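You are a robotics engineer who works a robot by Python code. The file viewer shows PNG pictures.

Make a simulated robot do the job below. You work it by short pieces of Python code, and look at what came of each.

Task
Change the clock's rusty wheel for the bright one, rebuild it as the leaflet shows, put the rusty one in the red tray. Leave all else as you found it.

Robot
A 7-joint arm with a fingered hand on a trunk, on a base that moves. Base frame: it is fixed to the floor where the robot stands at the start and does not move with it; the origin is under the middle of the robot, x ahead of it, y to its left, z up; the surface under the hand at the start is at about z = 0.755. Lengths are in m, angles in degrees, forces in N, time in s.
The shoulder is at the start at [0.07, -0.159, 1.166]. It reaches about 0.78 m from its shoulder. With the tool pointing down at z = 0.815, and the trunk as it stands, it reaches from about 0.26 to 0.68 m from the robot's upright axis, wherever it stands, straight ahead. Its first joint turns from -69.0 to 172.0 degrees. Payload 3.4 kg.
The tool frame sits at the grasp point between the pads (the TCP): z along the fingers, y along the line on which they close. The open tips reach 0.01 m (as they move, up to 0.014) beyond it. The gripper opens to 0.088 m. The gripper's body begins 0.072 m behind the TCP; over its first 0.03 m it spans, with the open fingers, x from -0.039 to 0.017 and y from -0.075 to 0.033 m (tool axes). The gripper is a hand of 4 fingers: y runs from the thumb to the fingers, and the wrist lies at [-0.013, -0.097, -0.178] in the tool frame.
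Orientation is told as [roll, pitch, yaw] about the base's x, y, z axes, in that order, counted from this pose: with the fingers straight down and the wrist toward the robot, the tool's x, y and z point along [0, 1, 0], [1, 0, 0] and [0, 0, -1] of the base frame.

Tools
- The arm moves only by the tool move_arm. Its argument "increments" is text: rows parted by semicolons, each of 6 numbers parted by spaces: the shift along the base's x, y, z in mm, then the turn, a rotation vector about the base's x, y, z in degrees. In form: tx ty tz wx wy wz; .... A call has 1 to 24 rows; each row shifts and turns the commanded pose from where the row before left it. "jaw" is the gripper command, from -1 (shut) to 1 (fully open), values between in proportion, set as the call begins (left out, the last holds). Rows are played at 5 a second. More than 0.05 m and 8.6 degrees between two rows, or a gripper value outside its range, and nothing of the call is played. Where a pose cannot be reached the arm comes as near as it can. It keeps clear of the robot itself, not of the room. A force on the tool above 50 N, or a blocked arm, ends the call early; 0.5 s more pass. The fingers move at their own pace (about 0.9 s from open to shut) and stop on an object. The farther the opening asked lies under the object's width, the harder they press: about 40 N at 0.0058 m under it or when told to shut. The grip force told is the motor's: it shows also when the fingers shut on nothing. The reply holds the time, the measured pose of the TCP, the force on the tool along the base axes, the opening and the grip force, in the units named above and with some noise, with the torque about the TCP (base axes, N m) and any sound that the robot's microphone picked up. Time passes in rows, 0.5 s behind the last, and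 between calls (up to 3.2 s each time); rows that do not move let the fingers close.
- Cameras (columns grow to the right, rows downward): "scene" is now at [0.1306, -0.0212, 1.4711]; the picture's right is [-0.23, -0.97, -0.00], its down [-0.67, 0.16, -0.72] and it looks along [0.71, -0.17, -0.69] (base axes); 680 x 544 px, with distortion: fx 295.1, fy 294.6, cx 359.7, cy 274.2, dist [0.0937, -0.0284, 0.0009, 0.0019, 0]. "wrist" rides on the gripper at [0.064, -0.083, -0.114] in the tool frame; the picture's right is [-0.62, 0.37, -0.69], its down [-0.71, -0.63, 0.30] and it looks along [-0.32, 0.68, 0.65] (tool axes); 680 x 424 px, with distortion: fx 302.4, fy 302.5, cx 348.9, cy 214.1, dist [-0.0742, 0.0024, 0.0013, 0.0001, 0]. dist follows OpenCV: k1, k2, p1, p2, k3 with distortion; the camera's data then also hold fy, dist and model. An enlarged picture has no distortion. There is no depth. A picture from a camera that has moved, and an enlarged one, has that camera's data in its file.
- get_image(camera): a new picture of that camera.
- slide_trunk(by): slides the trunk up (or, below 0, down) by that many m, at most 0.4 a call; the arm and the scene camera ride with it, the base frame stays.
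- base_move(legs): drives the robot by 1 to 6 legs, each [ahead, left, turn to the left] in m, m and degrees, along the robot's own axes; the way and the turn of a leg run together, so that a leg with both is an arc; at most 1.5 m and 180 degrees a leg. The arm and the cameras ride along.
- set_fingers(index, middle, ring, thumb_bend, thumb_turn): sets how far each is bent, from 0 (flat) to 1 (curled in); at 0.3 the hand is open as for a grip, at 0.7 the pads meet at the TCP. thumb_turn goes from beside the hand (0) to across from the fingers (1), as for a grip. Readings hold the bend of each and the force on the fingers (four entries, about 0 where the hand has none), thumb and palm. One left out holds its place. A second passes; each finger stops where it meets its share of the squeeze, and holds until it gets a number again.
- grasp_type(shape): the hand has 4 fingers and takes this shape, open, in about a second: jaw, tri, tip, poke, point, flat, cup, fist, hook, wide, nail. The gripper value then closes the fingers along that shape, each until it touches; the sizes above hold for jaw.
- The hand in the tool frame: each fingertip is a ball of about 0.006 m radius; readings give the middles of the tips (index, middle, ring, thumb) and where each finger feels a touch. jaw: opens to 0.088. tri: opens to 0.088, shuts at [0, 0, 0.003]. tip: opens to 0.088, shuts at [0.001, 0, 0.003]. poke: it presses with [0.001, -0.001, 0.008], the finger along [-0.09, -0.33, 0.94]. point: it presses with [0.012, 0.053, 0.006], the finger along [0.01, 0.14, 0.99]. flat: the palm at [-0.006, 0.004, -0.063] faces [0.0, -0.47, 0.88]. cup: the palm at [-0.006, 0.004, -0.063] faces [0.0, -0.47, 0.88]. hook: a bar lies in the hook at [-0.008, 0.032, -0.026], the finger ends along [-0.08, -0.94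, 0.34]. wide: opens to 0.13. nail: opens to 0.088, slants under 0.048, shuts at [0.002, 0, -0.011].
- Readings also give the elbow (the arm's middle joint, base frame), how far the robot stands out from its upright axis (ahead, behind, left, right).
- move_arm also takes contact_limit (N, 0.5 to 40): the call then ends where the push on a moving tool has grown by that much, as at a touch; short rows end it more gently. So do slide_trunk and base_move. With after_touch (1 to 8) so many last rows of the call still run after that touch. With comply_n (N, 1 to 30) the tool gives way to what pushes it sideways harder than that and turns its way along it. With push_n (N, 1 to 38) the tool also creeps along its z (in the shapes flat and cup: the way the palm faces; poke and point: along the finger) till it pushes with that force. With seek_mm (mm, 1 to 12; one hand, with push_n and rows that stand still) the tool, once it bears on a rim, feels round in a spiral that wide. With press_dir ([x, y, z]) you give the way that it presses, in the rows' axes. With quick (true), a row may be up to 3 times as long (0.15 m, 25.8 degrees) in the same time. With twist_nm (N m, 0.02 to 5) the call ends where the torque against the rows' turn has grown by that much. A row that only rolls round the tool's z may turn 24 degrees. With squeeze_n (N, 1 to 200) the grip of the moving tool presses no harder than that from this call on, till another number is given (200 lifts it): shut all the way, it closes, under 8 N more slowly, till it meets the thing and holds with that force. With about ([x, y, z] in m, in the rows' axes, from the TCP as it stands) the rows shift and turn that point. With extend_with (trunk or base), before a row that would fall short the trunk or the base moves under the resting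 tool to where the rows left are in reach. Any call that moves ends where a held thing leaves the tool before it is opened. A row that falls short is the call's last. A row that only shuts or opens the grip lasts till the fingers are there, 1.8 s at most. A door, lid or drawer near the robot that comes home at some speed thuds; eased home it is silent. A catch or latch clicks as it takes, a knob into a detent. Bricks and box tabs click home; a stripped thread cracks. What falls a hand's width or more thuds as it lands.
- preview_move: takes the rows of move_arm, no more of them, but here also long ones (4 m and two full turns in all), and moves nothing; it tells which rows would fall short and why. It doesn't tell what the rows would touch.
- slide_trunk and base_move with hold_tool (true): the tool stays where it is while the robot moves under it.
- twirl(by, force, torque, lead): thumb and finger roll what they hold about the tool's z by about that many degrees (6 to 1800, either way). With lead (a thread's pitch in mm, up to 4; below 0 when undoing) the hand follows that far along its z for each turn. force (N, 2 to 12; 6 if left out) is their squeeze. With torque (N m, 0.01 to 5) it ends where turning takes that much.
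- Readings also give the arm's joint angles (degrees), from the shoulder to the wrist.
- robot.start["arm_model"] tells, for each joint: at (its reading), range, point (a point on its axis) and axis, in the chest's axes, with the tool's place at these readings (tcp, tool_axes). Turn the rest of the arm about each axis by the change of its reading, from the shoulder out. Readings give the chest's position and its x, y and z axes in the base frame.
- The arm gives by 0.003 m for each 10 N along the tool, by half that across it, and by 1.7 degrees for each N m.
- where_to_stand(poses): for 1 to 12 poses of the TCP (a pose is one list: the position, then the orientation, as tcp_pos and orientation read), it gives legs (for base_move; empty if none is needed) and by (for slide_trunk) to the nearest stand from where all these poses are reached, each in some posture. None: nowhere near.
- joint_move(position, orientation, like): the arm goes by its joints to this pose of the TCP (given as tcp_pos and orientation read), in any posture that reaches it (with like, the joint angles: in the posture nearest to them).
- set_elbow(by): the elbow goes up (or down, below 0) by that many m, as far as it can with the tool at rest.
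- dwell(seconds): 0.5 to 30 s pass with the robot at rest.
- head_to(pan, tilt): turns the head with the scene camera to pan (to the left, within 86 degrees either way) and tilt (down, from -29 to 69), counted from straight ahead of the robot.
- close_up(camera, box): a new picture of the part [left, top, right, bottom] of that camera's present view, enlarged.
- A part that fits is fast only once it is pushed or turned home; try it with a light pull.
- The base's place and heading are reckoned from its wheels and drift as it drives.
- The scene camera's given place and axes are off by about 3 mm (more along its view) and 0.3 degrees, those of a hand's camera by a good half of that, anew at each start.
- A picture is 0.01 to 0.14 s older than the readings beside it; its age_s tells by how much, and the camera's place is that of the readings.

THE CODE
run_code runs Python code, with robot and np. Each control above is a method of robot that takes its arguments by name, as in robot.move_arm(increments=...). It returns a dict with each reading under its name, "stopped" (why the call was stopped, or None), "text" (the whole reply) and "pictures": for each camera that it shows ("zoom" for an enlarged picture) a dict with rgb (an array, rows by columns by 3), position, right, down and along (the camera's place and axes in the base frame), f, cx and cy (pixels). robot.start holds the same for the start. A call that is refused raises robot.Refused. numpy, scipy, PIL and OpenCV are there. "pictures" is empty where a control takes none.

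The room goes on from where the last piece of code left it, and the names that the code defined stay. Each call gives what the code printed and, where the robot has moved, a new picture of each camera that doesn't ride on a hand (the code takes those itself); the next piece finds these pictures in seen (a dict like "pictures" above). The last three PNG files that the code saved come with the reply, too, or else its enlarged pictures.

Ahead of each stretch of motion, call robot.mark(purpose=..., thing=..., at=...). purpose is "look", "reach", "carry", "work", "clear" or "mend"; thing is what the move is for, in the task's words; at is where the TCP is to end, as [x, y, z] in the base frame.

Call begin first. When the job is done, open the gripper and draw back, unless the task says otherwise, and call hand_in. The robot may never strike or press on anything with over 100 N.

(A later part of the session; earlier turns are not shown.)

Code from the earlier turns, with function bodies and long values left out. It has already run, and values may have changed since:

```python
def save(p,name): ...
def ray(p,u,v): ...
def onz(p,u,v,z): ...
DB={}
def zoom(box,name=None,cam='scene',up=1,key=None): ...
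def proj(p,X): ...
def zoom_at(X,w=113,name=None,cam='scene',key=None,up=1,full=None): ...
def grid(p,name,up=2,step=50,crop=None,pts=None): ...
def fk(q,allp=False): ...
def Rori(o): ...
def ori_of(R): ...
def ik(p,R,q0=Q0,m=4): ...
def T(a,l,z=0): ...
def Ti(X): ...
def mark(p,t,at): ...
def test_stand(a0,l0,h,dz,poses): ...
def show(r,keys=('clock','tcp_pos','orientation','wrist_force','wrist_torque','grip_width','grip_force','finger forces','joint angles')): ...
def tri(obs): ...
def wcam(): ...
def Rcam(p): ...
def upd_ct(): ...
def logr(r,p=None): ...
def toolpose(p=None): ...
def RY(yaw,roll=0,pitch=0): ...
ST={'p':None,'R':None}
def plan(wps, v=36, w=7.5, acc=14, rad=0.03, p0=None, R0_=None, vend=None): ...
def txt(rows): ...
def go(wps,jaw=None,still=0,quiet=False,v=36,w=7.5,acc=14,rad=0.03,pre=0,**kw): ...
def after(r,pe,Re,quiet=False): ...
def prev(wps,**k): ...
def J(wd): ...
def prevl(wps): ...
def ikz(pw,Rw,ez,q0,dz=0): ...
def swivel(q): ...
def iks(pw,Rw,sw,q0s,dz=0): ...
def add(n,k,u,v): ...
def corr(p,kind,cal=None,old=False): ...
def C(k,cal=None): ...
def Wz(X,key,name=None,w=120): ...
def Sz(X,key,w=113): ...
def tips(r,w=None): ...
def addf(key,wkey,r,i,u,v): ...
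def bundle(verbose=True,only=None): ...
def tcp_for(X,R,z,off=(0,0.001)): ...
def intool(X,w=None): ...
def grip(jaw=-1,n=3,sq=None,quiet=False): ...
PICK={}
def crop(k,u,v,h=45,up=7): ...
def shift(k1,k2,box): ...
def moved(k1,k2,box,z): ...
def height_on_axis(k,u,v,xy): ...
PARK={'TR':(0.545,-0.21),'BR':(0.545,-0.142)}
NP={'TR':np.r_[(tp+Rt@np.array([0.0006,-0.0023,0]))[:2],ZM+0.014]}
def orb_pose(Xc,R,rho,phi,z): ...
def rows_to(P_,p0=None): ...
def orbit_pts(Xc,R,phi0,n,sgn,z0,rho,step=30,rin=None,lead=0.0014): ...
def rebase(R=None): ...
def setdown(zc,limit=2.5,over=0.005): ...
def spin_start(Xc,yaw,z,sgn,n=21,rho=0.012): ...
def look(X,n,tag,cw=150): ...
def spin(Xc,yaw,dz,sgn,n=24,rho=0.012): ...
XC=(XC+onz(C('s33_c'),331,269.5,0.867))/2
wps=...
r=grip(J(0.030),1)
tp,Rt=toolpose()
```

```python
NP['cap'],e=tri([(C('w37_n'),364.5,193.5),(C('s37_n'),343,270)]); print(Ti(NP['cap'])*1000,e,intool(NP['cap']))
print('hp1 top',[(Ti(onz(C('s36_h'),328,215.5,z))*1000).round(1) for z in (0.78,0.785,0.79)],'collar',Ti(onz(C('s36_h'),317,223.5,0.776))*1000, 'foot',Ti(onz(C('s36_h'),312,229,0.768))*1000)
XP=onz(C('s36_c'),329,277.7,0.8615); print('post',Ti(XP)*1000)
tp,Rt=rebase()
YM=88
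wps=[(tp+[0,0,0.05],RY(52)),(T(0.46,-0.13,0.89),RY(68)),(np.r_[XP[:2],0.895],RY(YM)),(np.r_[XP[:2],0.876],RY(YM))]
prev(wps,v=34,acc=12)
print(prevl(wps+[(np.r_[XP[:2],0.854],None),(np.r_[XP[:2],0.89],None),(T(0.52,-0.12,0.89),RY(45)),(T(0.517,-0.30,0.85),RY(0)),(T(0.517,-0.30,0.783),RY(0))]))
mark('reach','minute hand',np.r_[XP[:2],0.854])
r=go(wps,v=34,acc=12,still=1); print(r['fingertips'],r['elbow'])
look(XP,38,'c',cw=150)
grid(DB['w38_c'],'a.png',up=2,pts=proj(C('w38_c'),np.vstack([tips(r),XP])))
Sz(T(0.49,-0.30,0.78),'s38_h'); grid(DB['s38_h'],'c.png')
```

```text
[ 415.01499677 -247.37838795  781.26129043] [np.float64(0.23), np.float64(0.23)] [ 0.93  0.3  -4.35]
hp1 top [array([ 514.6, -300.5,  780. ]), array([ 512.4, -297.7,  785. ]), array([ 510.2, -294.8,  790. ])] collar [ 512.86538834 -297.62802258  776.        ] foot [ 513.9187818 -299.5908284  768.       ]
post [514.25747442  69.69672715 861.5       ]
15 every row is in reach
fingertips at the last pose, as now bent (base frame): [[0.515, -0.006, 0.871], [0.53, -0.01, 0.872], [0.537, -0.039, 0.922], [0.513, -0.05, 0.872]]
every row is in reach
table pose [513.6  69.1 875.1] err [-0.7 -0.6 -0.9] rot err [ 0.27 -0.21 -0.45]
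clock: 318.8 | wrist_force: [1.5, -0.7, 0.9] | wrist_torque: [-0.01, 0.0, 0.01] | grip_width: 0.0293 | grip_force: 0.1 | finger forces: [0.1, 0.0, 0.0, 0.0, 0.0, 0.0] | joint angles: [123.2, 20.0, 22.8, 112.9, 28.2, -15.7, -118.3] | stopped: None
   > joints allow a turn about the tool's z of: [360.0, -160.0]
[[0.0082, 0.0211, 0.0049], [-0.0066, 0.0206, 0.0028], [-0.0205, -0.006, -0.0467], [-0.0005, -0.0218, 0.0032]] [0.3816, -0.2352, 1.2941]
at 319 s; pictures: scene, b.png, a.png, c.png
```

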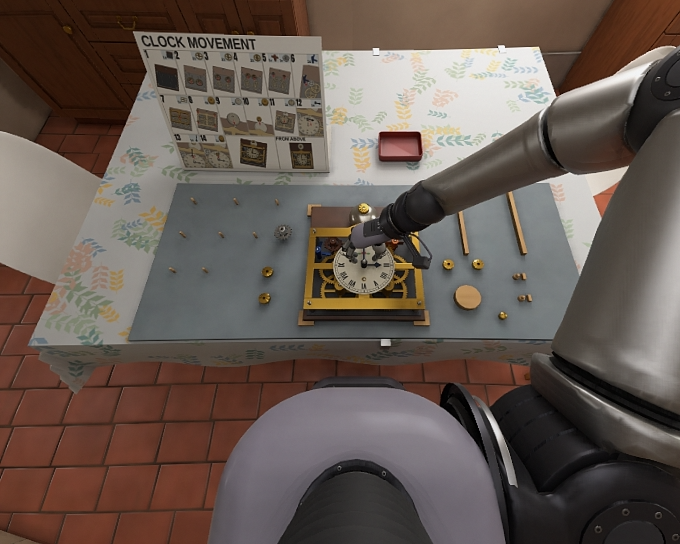

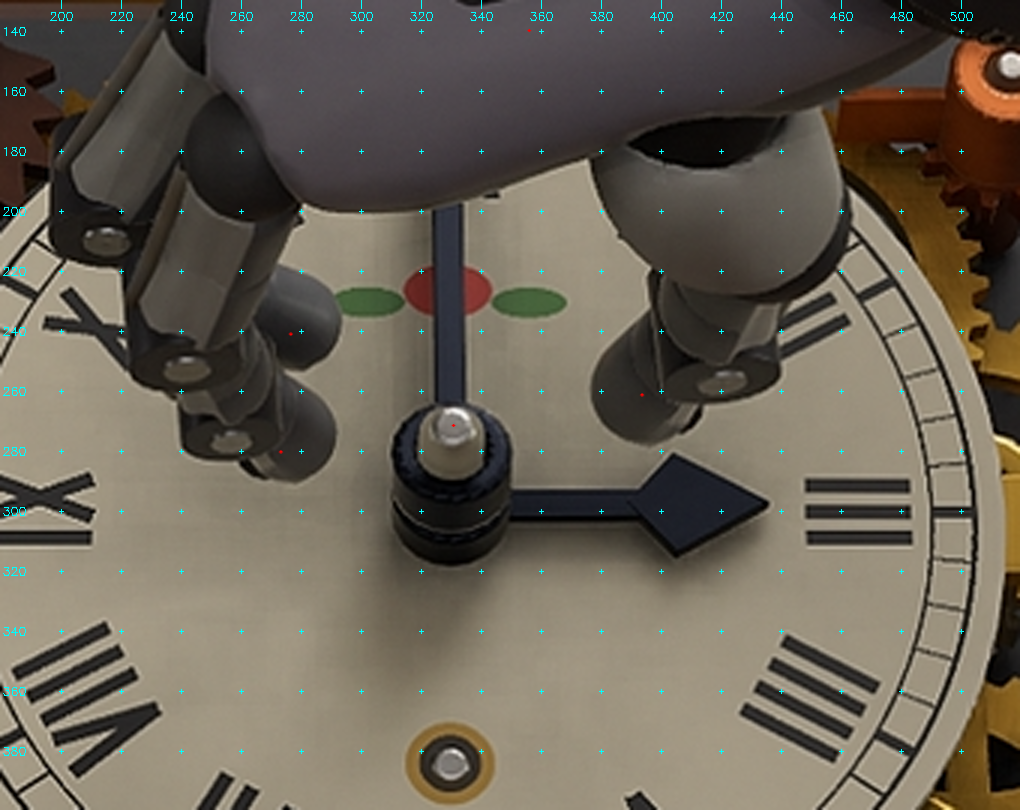

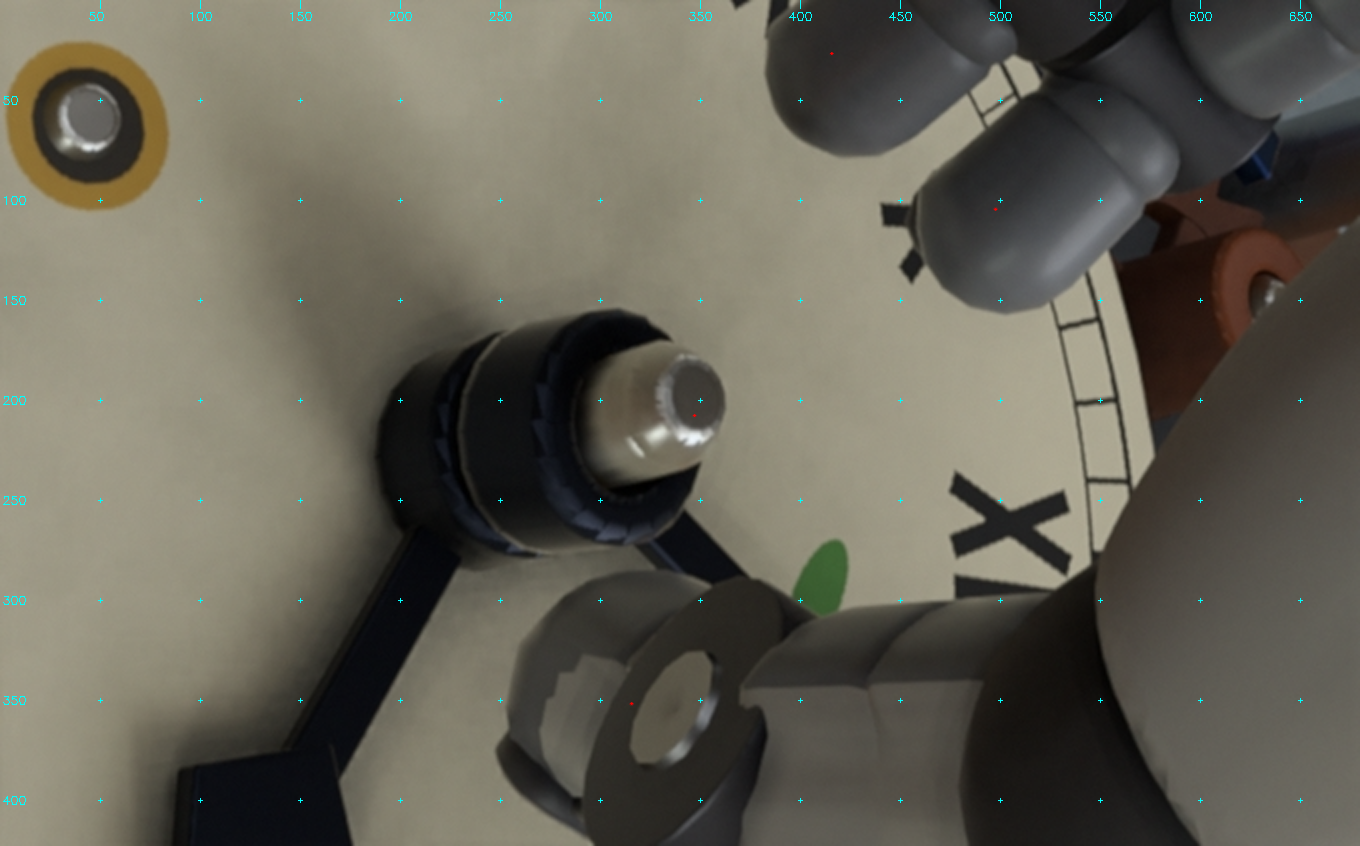

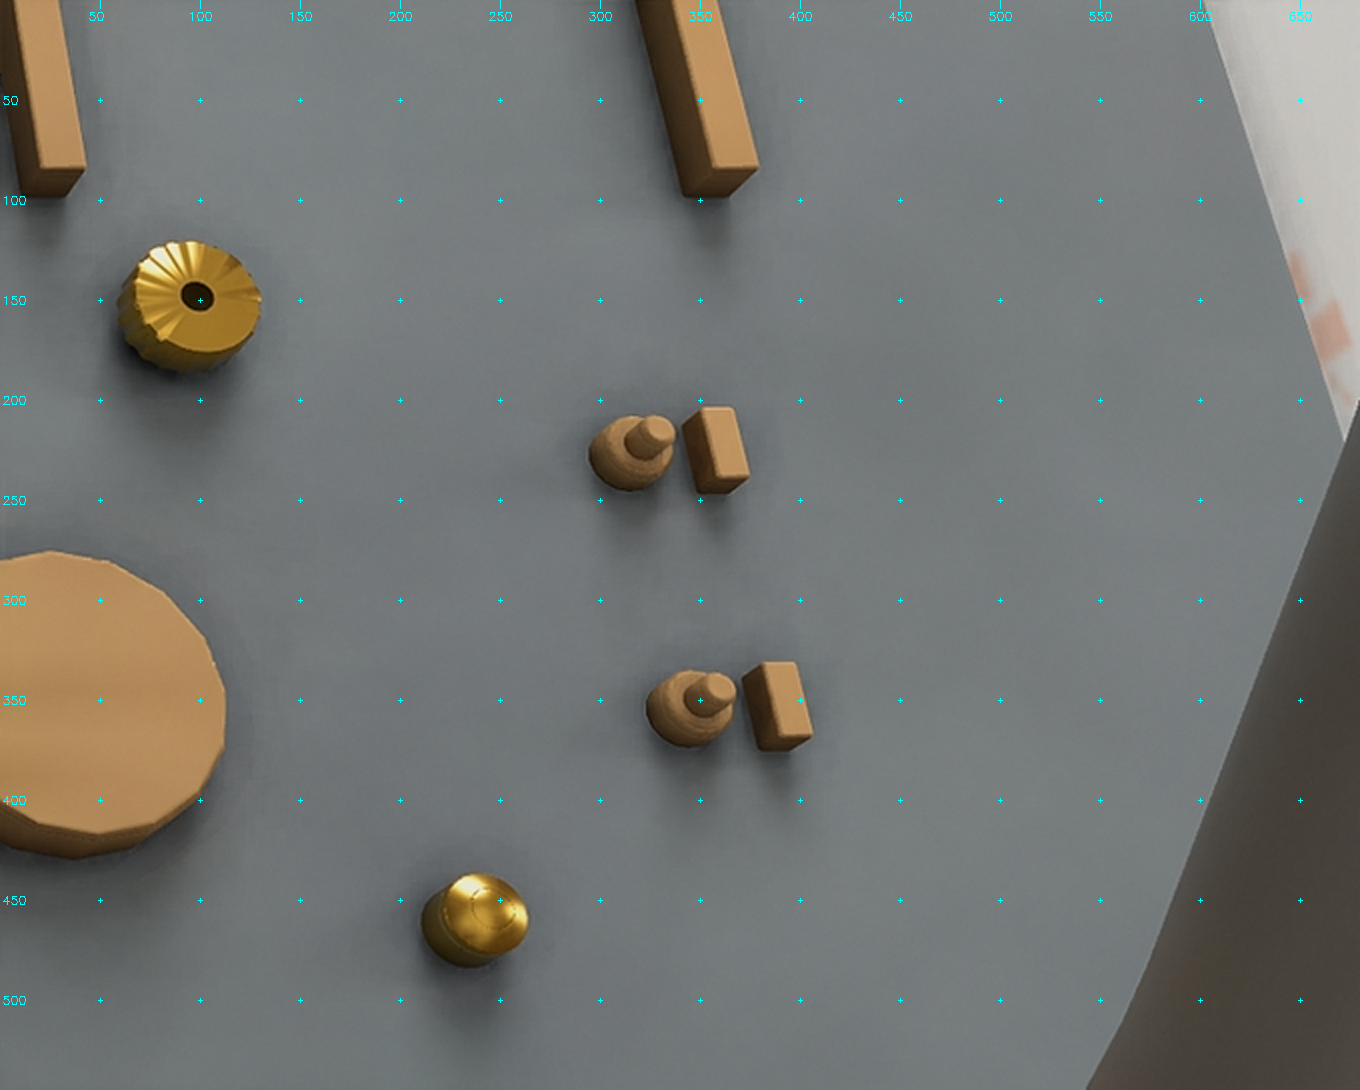

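```python
XP,e=tri([(C('w38_c'),348.5,198),(C('s38_c'),330.5,271.5)]); print('post tip',Ti(XP)*1000,e)
DP,e=tri([(C('w38_c'),46.5,58.5),(C('s38_c'),329.7,384)]); print('dial pin',Ti(DP)*1000,e)
cw=C('w38_c'); dv=cw['position'][:2]-XP[:2]; dv/=np.linalg.norm(dv)
H={}
for n,(u,v,rr) in dict(hb=(188,236,.0072),ht=(218,228,.0072),mb=(230,225,.0072),mt=(266,217,.0072),mtc=(308,212,0)).items(): H[n]=height_on_axis('w38_c',u,v,XP[:2]+dv*rr); print(n,H[n])
```

```text
post tip [513.16801387  69.8065665  863.13849088] [np.float64(0.17), np.float64(0.17)]
dial pin [478.71299035  69.9881795  840.07081612] [np.float64(0.01), np.float64(0.01)]
hb (np.float64(838.8432566658557), np.float64(0.9815124292395854))
ht (np.float64(845.6387624803384), np.float64(0.9090601709993109))
mb (np.float64(848.2510803768038), np.float64(0.8573130782341967))
mt (np.float64(855.7344335917189), np.float64(0.5926396625040977))
mtc (np.float64(854.7824566608441), np.float64(0.19441219140424168))
at 319 s; pictures: none, as the robot has not moved
```

```python
rebase(RY(YM))
r=go([(tcp_for(XP,RY(YM),0.8548,(0.0,0.0)),None)],v=8,acc=6); print(intool(XP))
r=grip(-1,2,9)
look(XP,39,'c',cw=150)
PICK['M']=dict(cmd=ST['p'].copy(),pose=toolpose())
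mark('carry','minute hand',T(0.513,-0.298,0.783))
r=go([(ST['p']+[0,0,0.010],None)],v=1.5,acc=1.5,contact_limit=3); print(r['fingertips'])
Wz(XP,'w40_c',w=150); grid(DB['w40_c'],'c.png',up=1.5)
```

```text
table pose [513.8  68.3 856.1] err [ 0.6 -1.5  1.3] rot err [ 0.27 -0.23 -0.45]
clock: 320.2 | wrist_force: [-0.1, -0.2, -0.4] | wrist_torque: [-0.01, 0.02, 0.01] | grip_width: 0.0293 | grip_force: 0.2 | finger forces: [0.0, 0.0, 0.1, 0.0, 0.1, 0.1] | joint angles: [119.0, 20.8, 23.9, 111.2, 27.3, -14.0, -119.7] | stopped: None
   > joints allow a turn about the tool's z of: [360.0, -160.0]
[ 0.64  1.54 -7.  ]
table pose [512.3  69.  855.9] err [-0.9 -0.8  1.1] rot err [ 0.28 -0.25 -0.48]
clock: 322.2 | wrist_force: [-2.0, 1.0, 0.4] | wrist_torque: [-0.01, -0.02, -0.01] | grip_width: 0.003 | grip_force: 9.1 | finger forces: [5.4, 4.8, 0.0, 0.1, 8.2, 0.0] | joint angles: [118.9, 20.8, 24.0, 111.2, 27.3, -14.0, -119.7] | stopped: None
   > mean force: [-0.43, 0.43, 0.0]
   > touch: [[0.0044, 0.0037, 0.0035], [-0.0058, 0.0043, 0.0028], -, [-0.0009, -0.0062, 0.0033]]
   > joints allow a turn about the tool's z of: [360.0, -160.0]
   tips [[0.0064, 0.0067, 0.0036], [-0.0069, 0.0087, 0.0046], [-0.021, -0.0061, -0.052], [0.0008, -0.0111, 0.003]]
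table pose [513.   69.8 865.6] err [-0.1  0.   0.8] rot err [ 0.23 -0.24 -0.49]
clock: 324.3 | wrist_force: [-1.7, 3.3, -0.7] | wrist_torque: [-0.03, 0.0, 0.01] | grip_width: 0.0046 | grip_force: 8.0 | finger forces: [5.7, 5.6, 0.0, 0.1, 8.2, 0.0] | joint angles: [120.9, 20.6, 23.5, 112.1, 27.4, -14.7, -118.7] | stopped: None
   > touch: [[0.0046, 0.0037, 0.0032], [-0.0062, 0.0059, 0.0029], -, [-0.0008, -0.0062, 0.003]]
   > joints allow a turn about the tool's z of: [360.0, -160.0]
[[0.0064, 0.0067, 0.0036], [-0.0086, 0.0092, 0.0025], [-0.0212, -0.0036, -0.0543], [0.0004, -0.0094, 0.0019]]
at 324 s; pictures: scene, a.png, b.png, c.png
```

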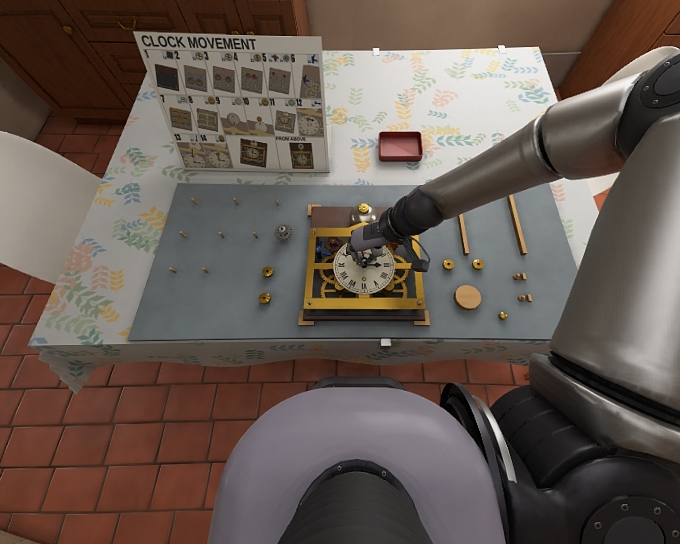

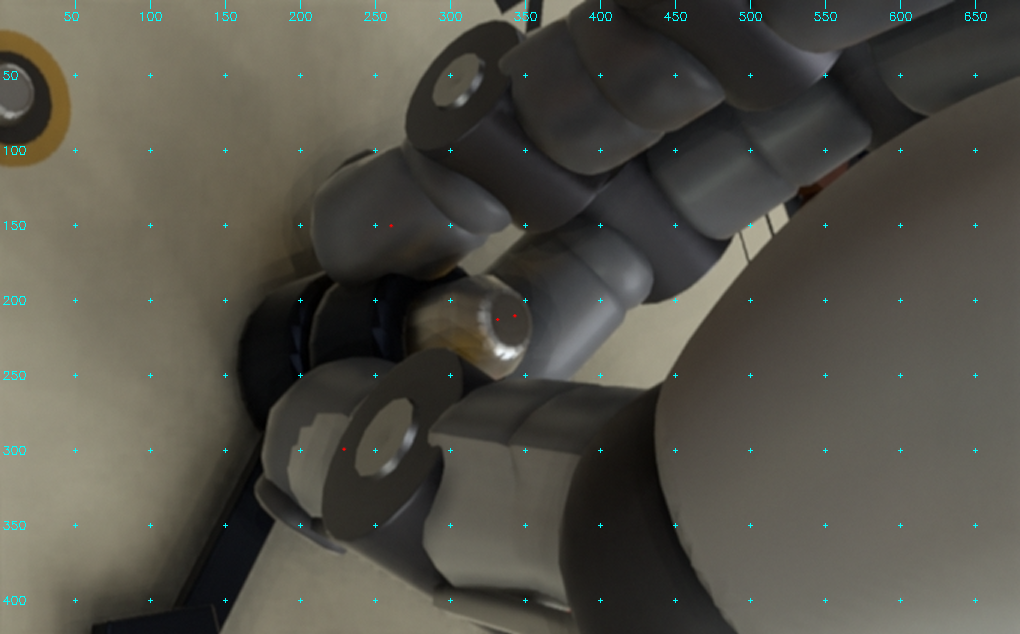

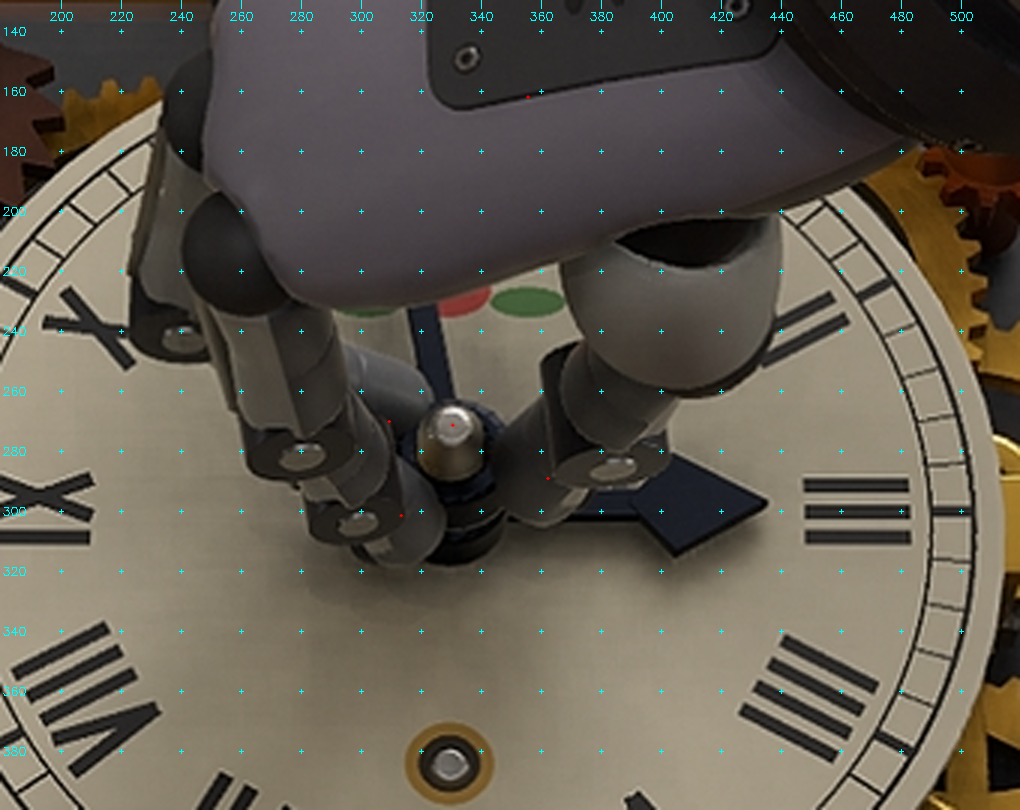

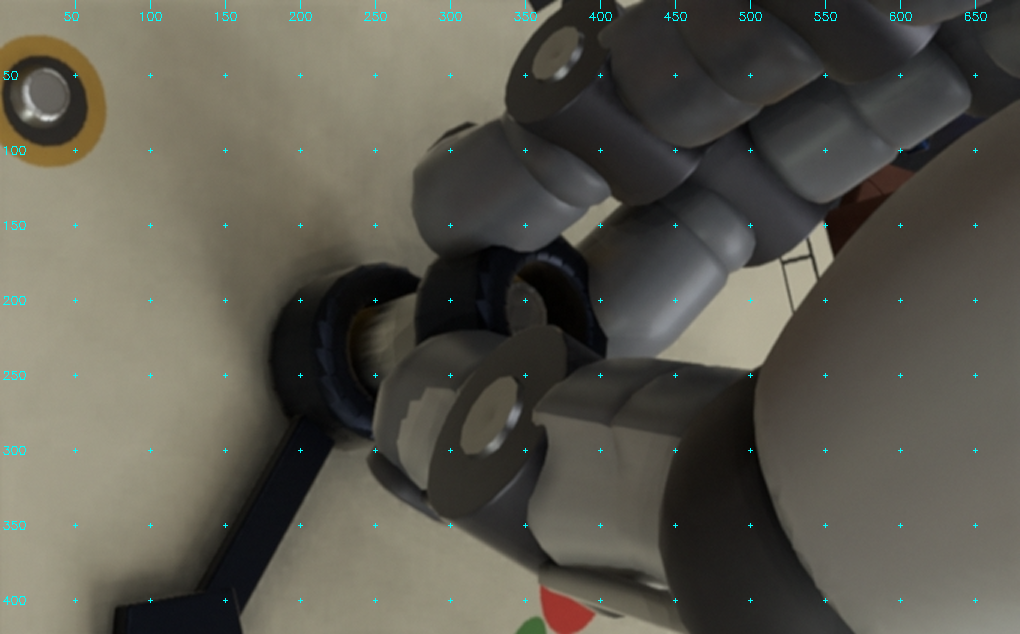

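```python
HP=T(0.5139,-0.2996,0.7815)
wps=[(ST['p']+[0,0,0.024],None),(T(0.515,-0.12,0.895),RY(42)),(np.r_[HP[:2],0.84],RY(-5)),(np.r_[HP[:2],0.799],RY(-5))]
prev(wps,v=32,acc=10)
r=go(wps,v=32,acc=10,squeeze_n=7,still=1); print(r['fingertips'],r['elbow'])
look(HP+[0,0,0.005],41,'h',cw=150)
grid(DB['w41_h'],'a.png',up=2,pts=proj(C('w41_h'),np.vstack([tips(r),HP])))
Sz(XP,'s41_c'); grid(DB['s41_c'],'c.png',up=4,step=10,crop=(240,190,470,400))
```

```text
18 every row is in reach
fingertips at the last pose, as now bent (base frame): [[0.457, -0.386, 0.795], [0.456, -0.401, 0.796], [0.44, -0.41, 0.854], [0.44, -0.388, 0.797]]
table pose [ 514.9 -299.   799.7] err [1.  0.6 0.7] rot err [-0.17 -0.33 -0.28]
clock: 329.3 | wrist_force: [0.5, 0.2, -1.0] | wrist_torque: [0.0, 0.0, -0.06] | grip_width: 0.0043 | grip_force: 7.2 | finger forces: [2.7, 4.3, 0.1, 0.1, 6.7, 0.1] | joint angles: [149.2, 78.4, -16.2, 108.9, 19.4, 18.9, -93.5] | stopped: None
   > touch: [[0.0052, 0.002, 0.004], [-0.0065, 0.0054, 0.0029], -, [-0.001, -0.0071, 0.0028]]
   > joints allow a turn about the tool's z of: [50.0, -180.0]
[[0.0075, 0.005, 0.0047], [-0.0086, 0.0092, 0.0025], [-0.0208, -0.0033, -0.0549], [0.0002, -0.0103, 0.0029]] [0.1575, -0.3838, 1.197]
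at 329 s; pictures: scene, b.png, a.png, c.png
```

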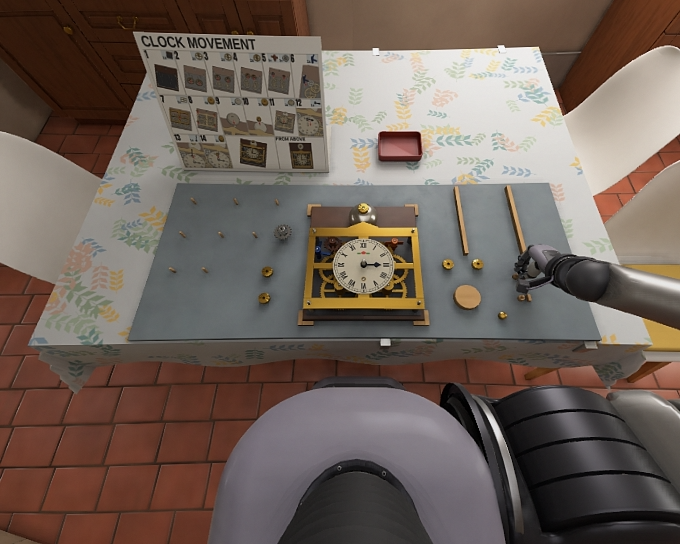

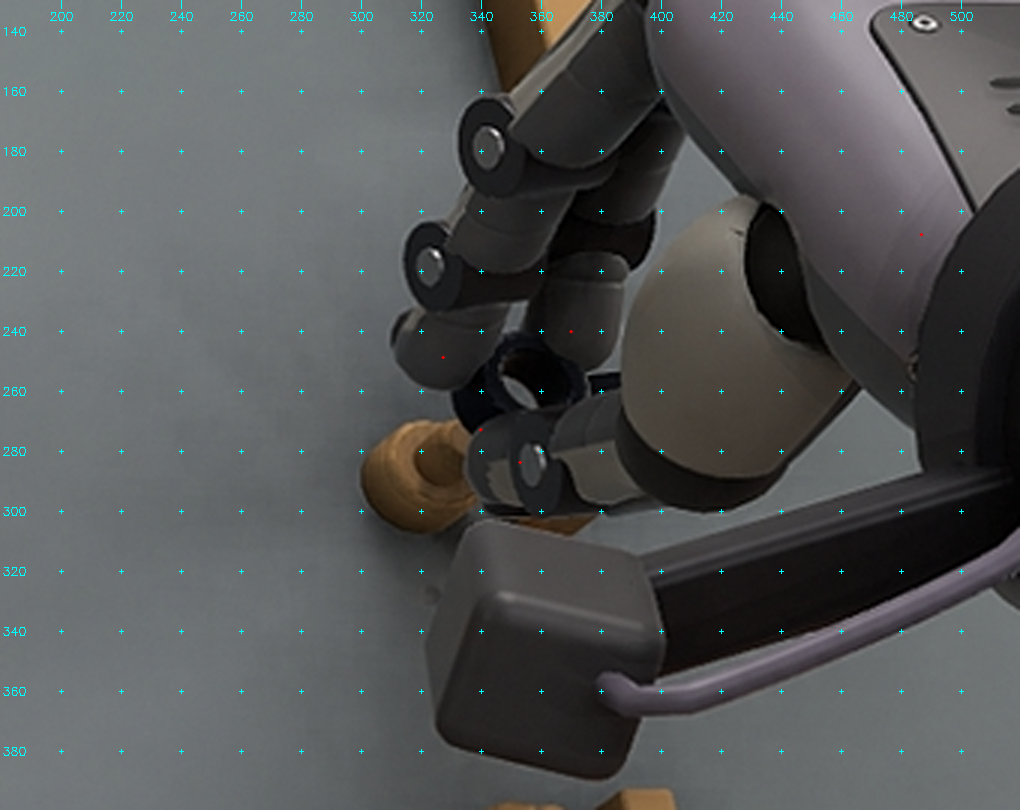

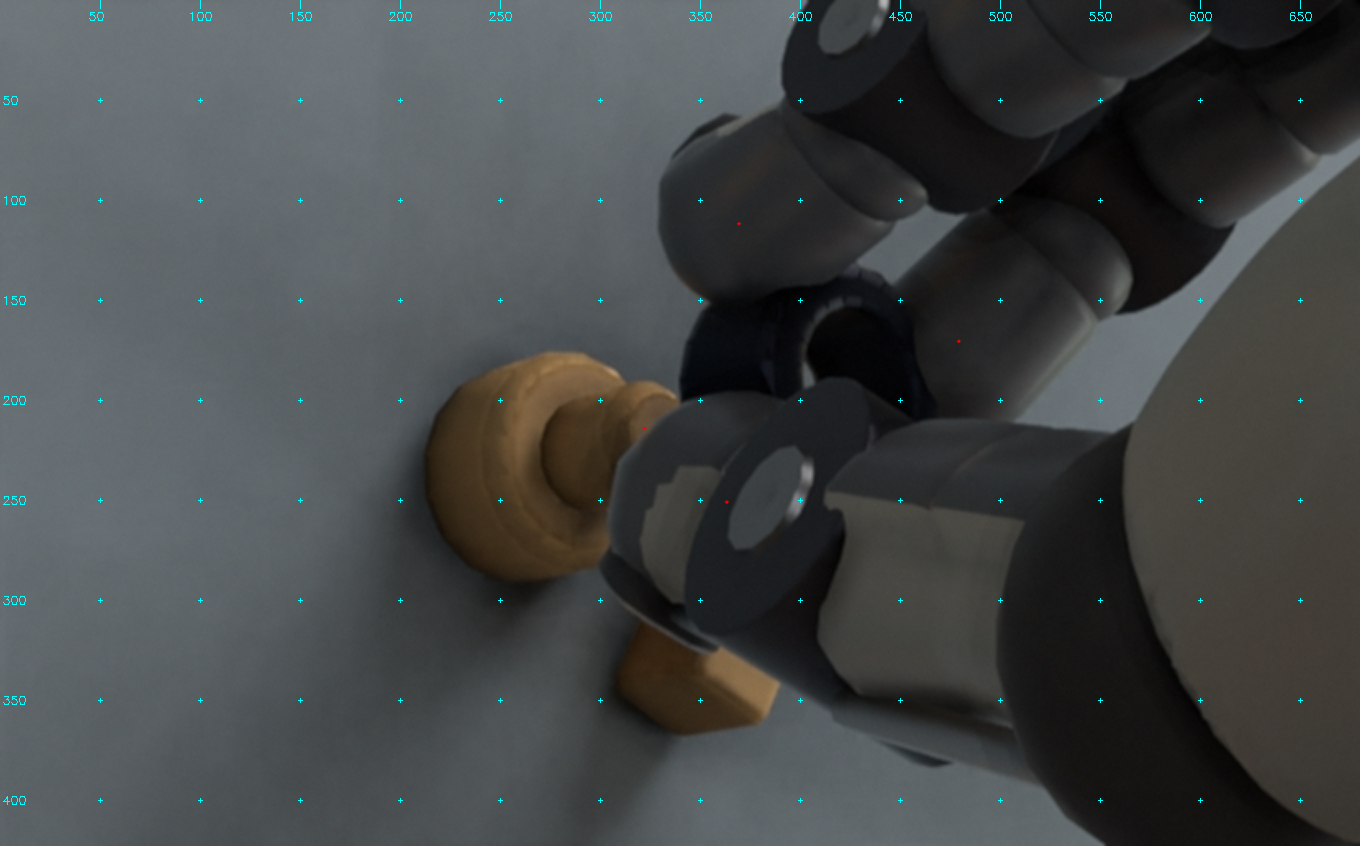

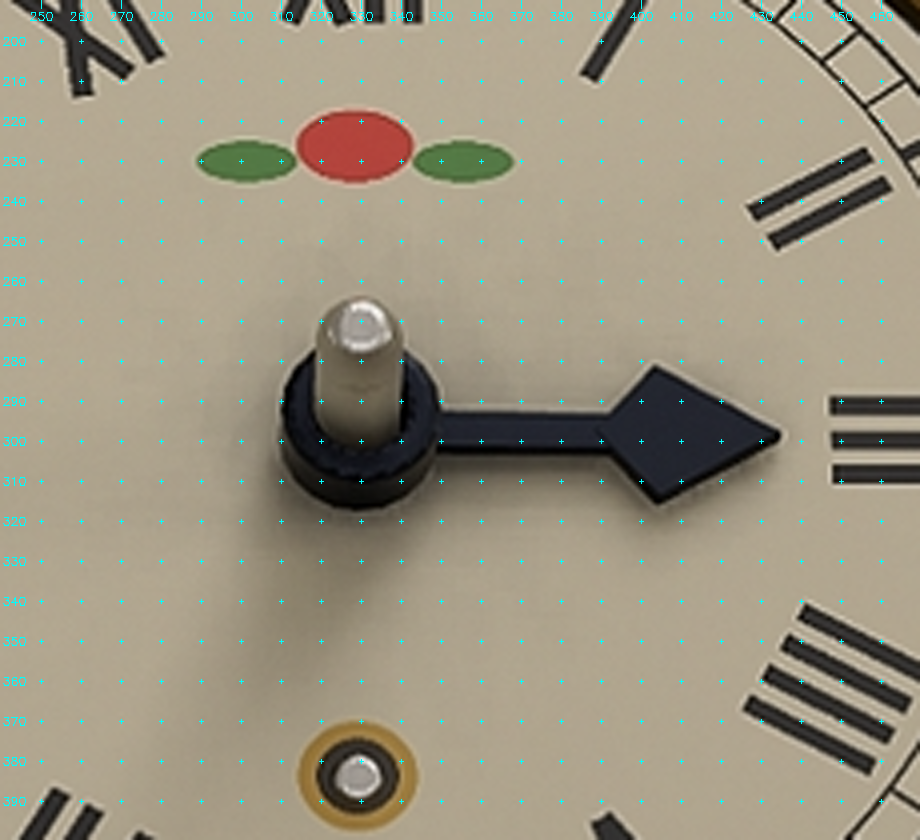

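```python
def circ(Xc,r,n=48,R=None):
    t=np.linspace(0,2*np.pi,n,endpoint=False); P_=np.c_[r*np.cos(t),r*np.sin(t),0*t]
    if R is not None: P_=P_@R.T
    return np.array(Xc)+P_
def over(k,name,curves,up=3,crop=None,gain=1.0,step=0):
    p=dict(DB[k]); 
    if gain!=1: p['rgb']=np.clip(255*(p['rgb']/255.)**(1/gain),0,255).astype(np.uint8)
    grid(p,name,up=up,step=step,crop=crop,pts=proj(C(k),np.vstack(curves))-0.0)
HB,e=tri([(C('w41_h'),429,184),(C('s41_h'),357.5,255.5)]); print('hub',Ti(HB)*1000,e,intool(HB))
PB,e=tri([(C('w41_h'),292,227),(C('s41_h'),326,283.5)]); print('pin base',Ti(PB)*1000,e,intool(PB))
cv=[circ(HB,.0047),circ(HB,.0073),circ(HB-[0,0,.0075],.0073),circ(PB,.0036),circ(PB+[0,0,.008],.003),circ(PB,.0072),circ(PB-[0,0,.0055],.0072)]
over('w41_h','a.png',cv,up=4,crop=(190,100,500,320),gain=1.8); over('s41_h','b.png',cv,up=8,crop=(290,220,410,320),gain=1.8)
```

```text
hub [ 515.92986206 -301.31368949  798.59286897] [np.float64(0.1), np.float64(0.1)] [-2.25  1.26  1.13]
pin base [ 517.64388063 -304.05589621  767.47881118] [np.float64(0.12), np.float64(0.12)] [-4.78  3.02 32.26]
at 329 s; pictures: a.png, b.png
```

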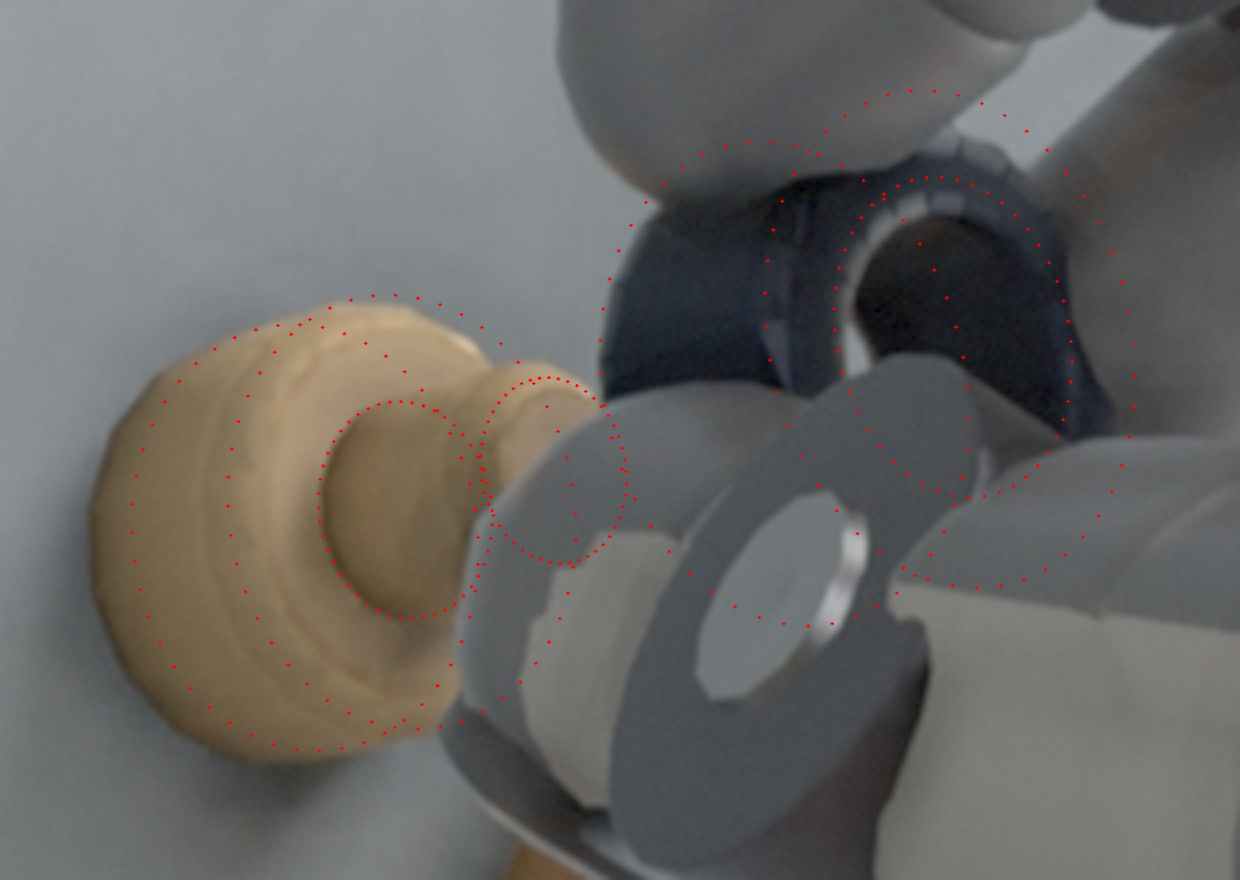

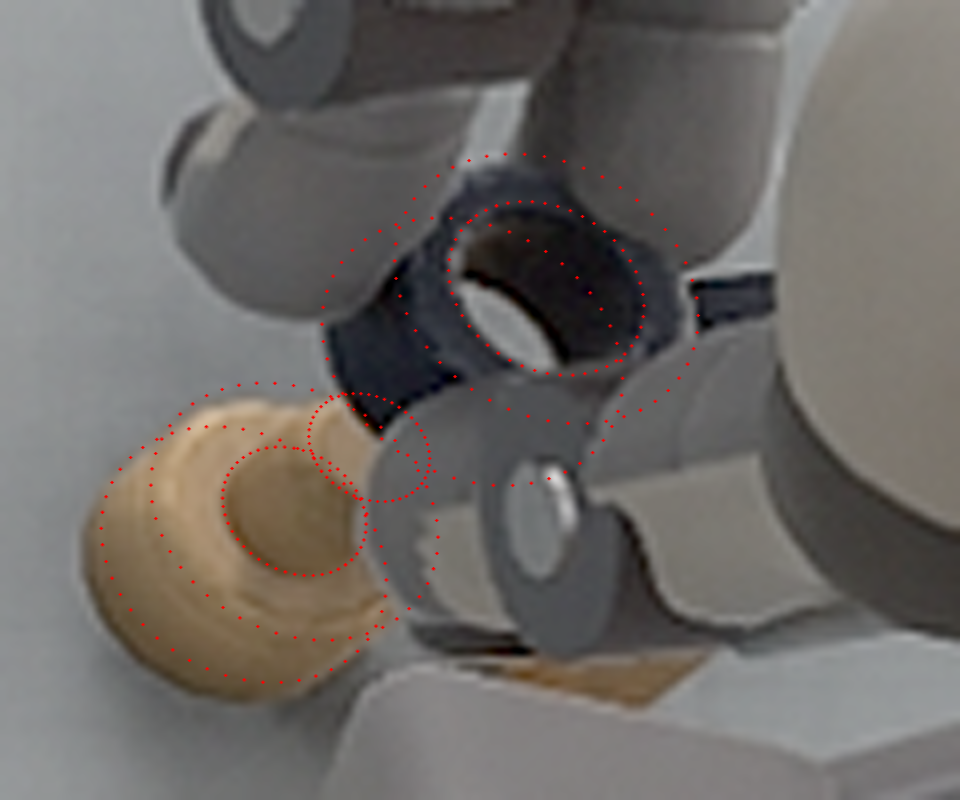

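```python
PB=onz(C('w41_h'),292,227,0.7758); print(Ti(PB)*1000,Ti(onz(C('s41_h'),326,283.5,0.7758))*1000)
HB=onz(C('w41_h'),429,184.5,0.7987); d=PB-HB; d[2]=0; print('offset',Ti(d)*1000)
p1=ST['p']+d-[0,0,0.004]
r=go([(p1,None),(p1-[0,0,0.016],None)],v=3,acc=3,rad=0.001,still=1,contact_limit=2.5)
look(HP,42,'h',cw=150)
```

```text
[ 513.07341371 -299.69396263  775.8       ] [ 513.93392365 -299.1932524   775.8       ]
offset [-2.73097318  1.68825317  0.        ]
table pose [ 511.9 -296.9  789.9] err [ 0.8  1.  10.9] rot err [-0.16 -0.31 -0.35]
clock: 331.1 | wrist_force: [0.8, -0.1, -0.4] | wrist_torque: [0.01, -0.01, -0.02] | grip_width: 0.0041 | grip_force: 7.0 | finger forces: [3.1, 5.0, 0.0, 0.1, 6.4, 0.0] | joint angles: [146.6, 80.7, -13.6, 108.3, 18.6, 19.5, -94.8] | stopped: stopped in row 6: the force on the tool changed by as much as was asked; the commanded pose now lies on the row's line, as far along as the tool got
   > touch: [[0.0048, 0.0024, 0.0034], [-0.0074, 0.0055, 0.0028], -, [-0.0005, -0.0073, 0.0025]]
   > joints allow a turn about the tool's z of: [60.0, -180.0]
   > stopped in row 6: the force on the tool changed by as much as was asked; the commanded pose now lies on the row's line, as far along as the tool got
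at 331 s; pictures: scene, a.png, b.png
```

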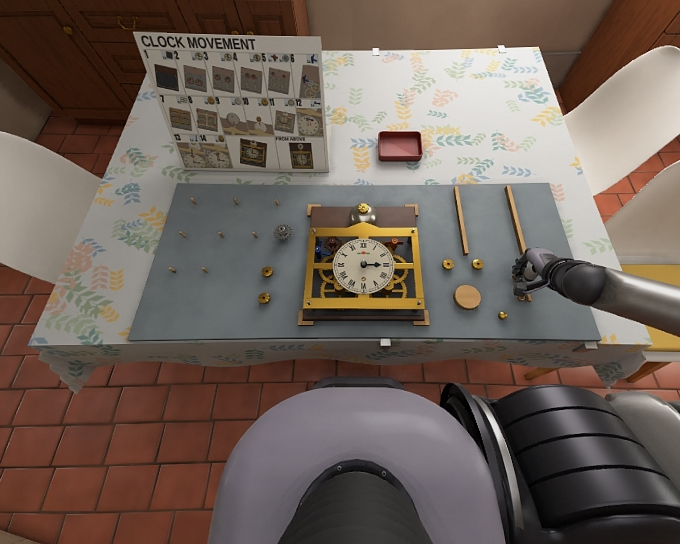

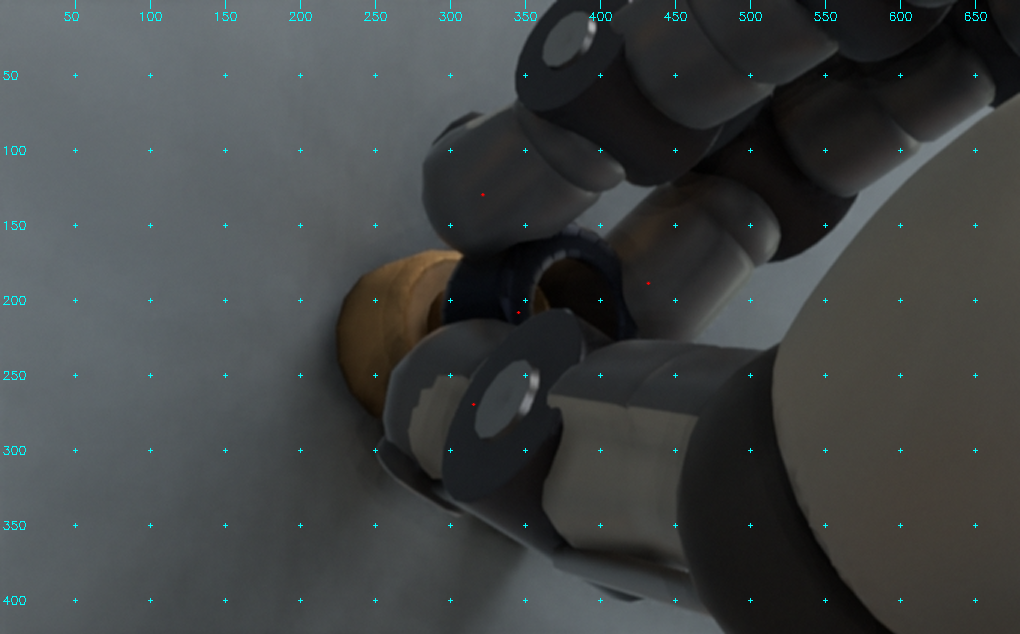

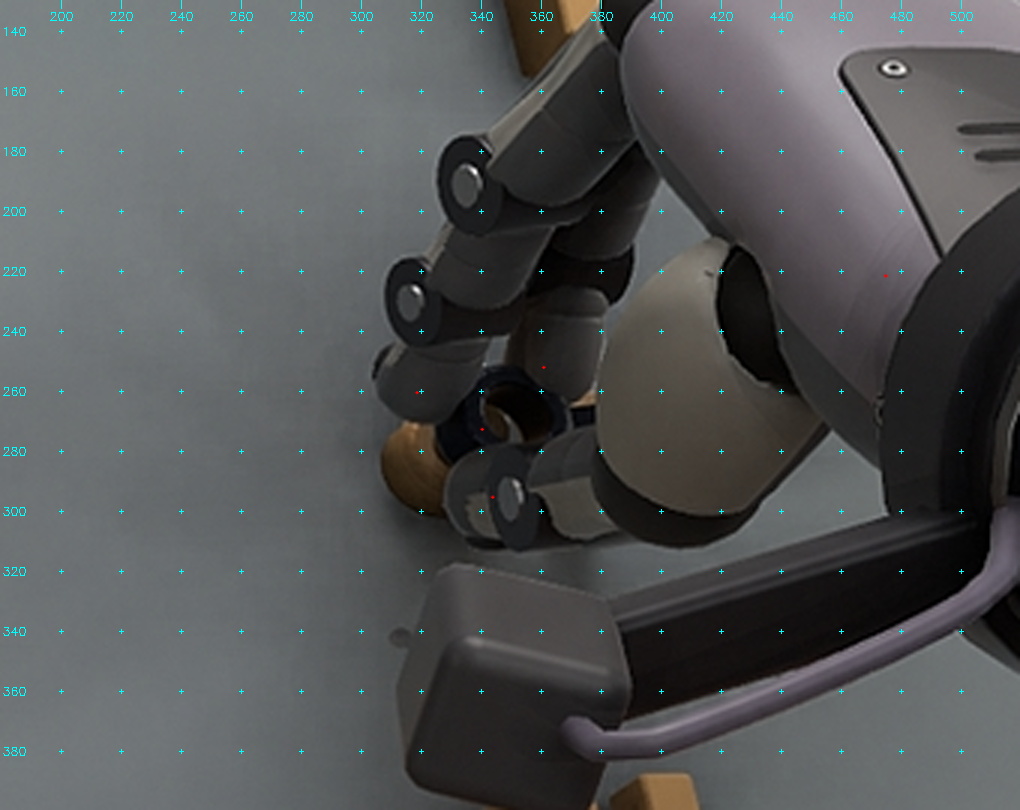

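```python
HB=onz(C('w42_h'),386,198,0.7888); print(Ti(HB)*1000)
cv=[circ(HB,.0044),circ(HB-[0,0,.0075],.0073),circ(PB,.0036),circ(PB+[0,0,.008],.003),circ(PB-[0,0,.0078],.0072)]
over('w42_h','a.png',cv,up=5,crop=(210,130,450,300),gain=2.0); over('s42_h','b.png',cv,up=10,crop=(295,235,395,315),gain=2.0)
```

```text
[ 513.80824365 -299.70856378  788.8       ]
at 331 s; pictures: a.png, b.png
```

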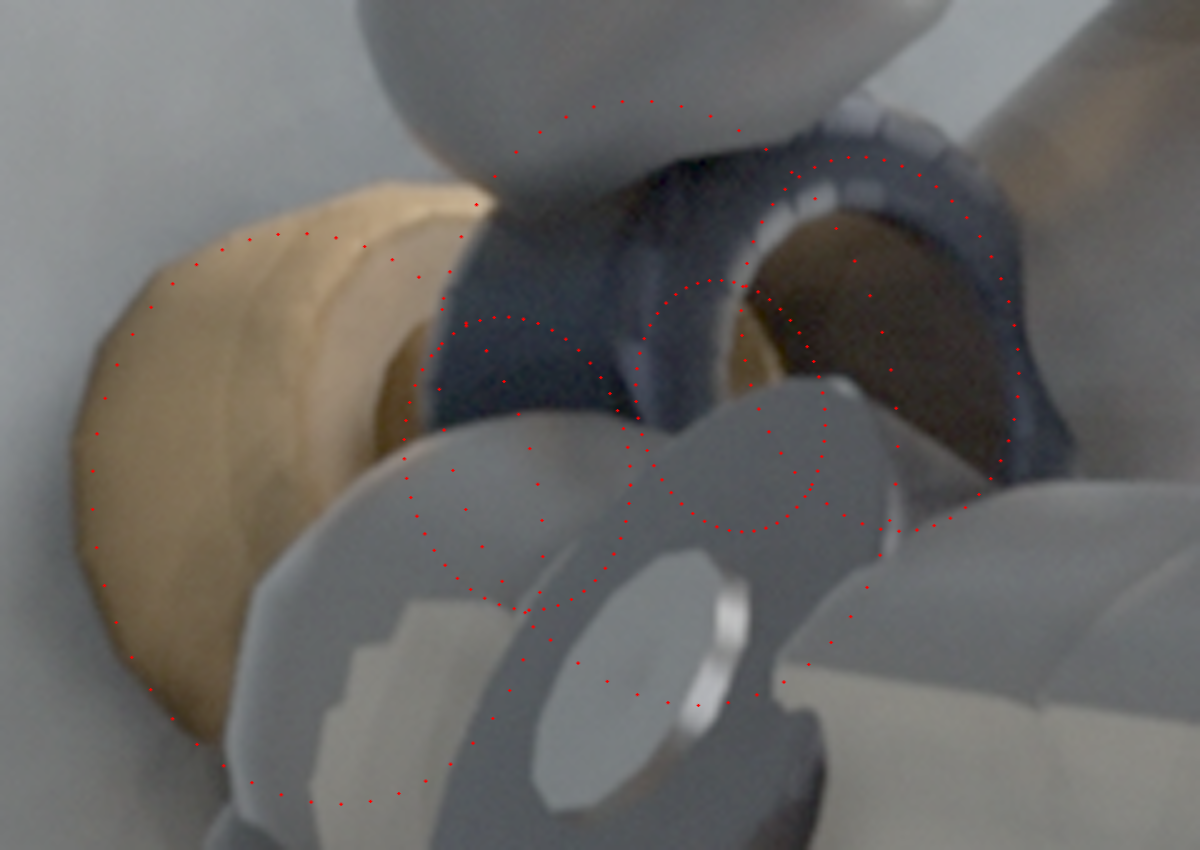

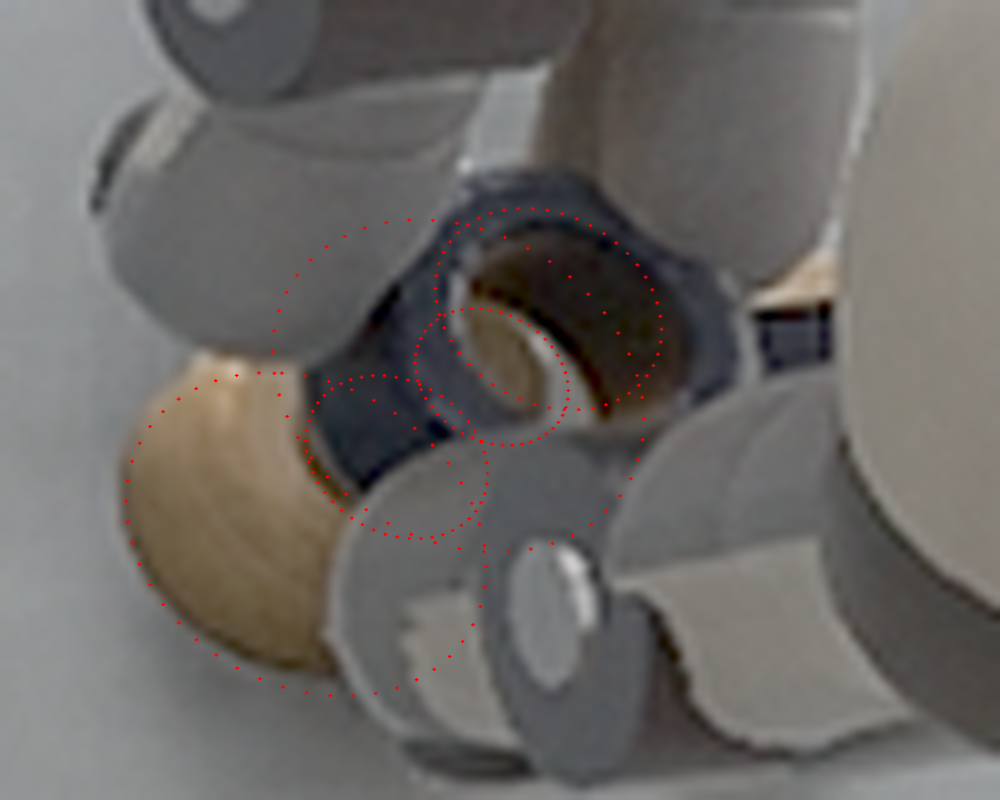

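```python
p1=ST['p']+T(-0.0012,0.0008,0.0003)
r=go([(p1,None),(p1-[0,0,0.010],None)],v=2,acc=2,rad=0.0005,still=1,contact_limit=2.5)
look(HP,43,'h',cw=150)
```

```text
table pose [ 511.1 -296.8  790.2] err [ 0.4 -0.7 10. ] rot err [-0.09  0.04  0.09]
clock: 332.4 | wrist_force: [3.2, -1.0, 0.8] | wrist_torque: [-0.01, -0.04, 0.01] | grip_width: 0.0053 | grip_force: 7.0 | finger forces: [4.3, 6.3, 0.0, 0.1, 6.2, 0.0] | joint angles: [147.0, 80.8, -14.2, 108.4, 18.1, 19.5, -94.4] | stopped: stopped in row 4: the force on the tool changed by as much as was asked; the commanded pose now lies on the row's line, as far along as the tool got
   > touch: [[0.0036, 0.0024, 0.0036], [-0.0063, 0.0067, 0.0032], -, [-0.0012, -0.0058, 0.0018]]
   > joints allow a turn about the tool's z of: [60.0, -180.0]
   > stopped in row 4: the force on the tool changed by as much as was asked; the commanded pose now lies on the row's line, as far along as the tool got
at 332 s; pictures: scene, a.png, b.png
```

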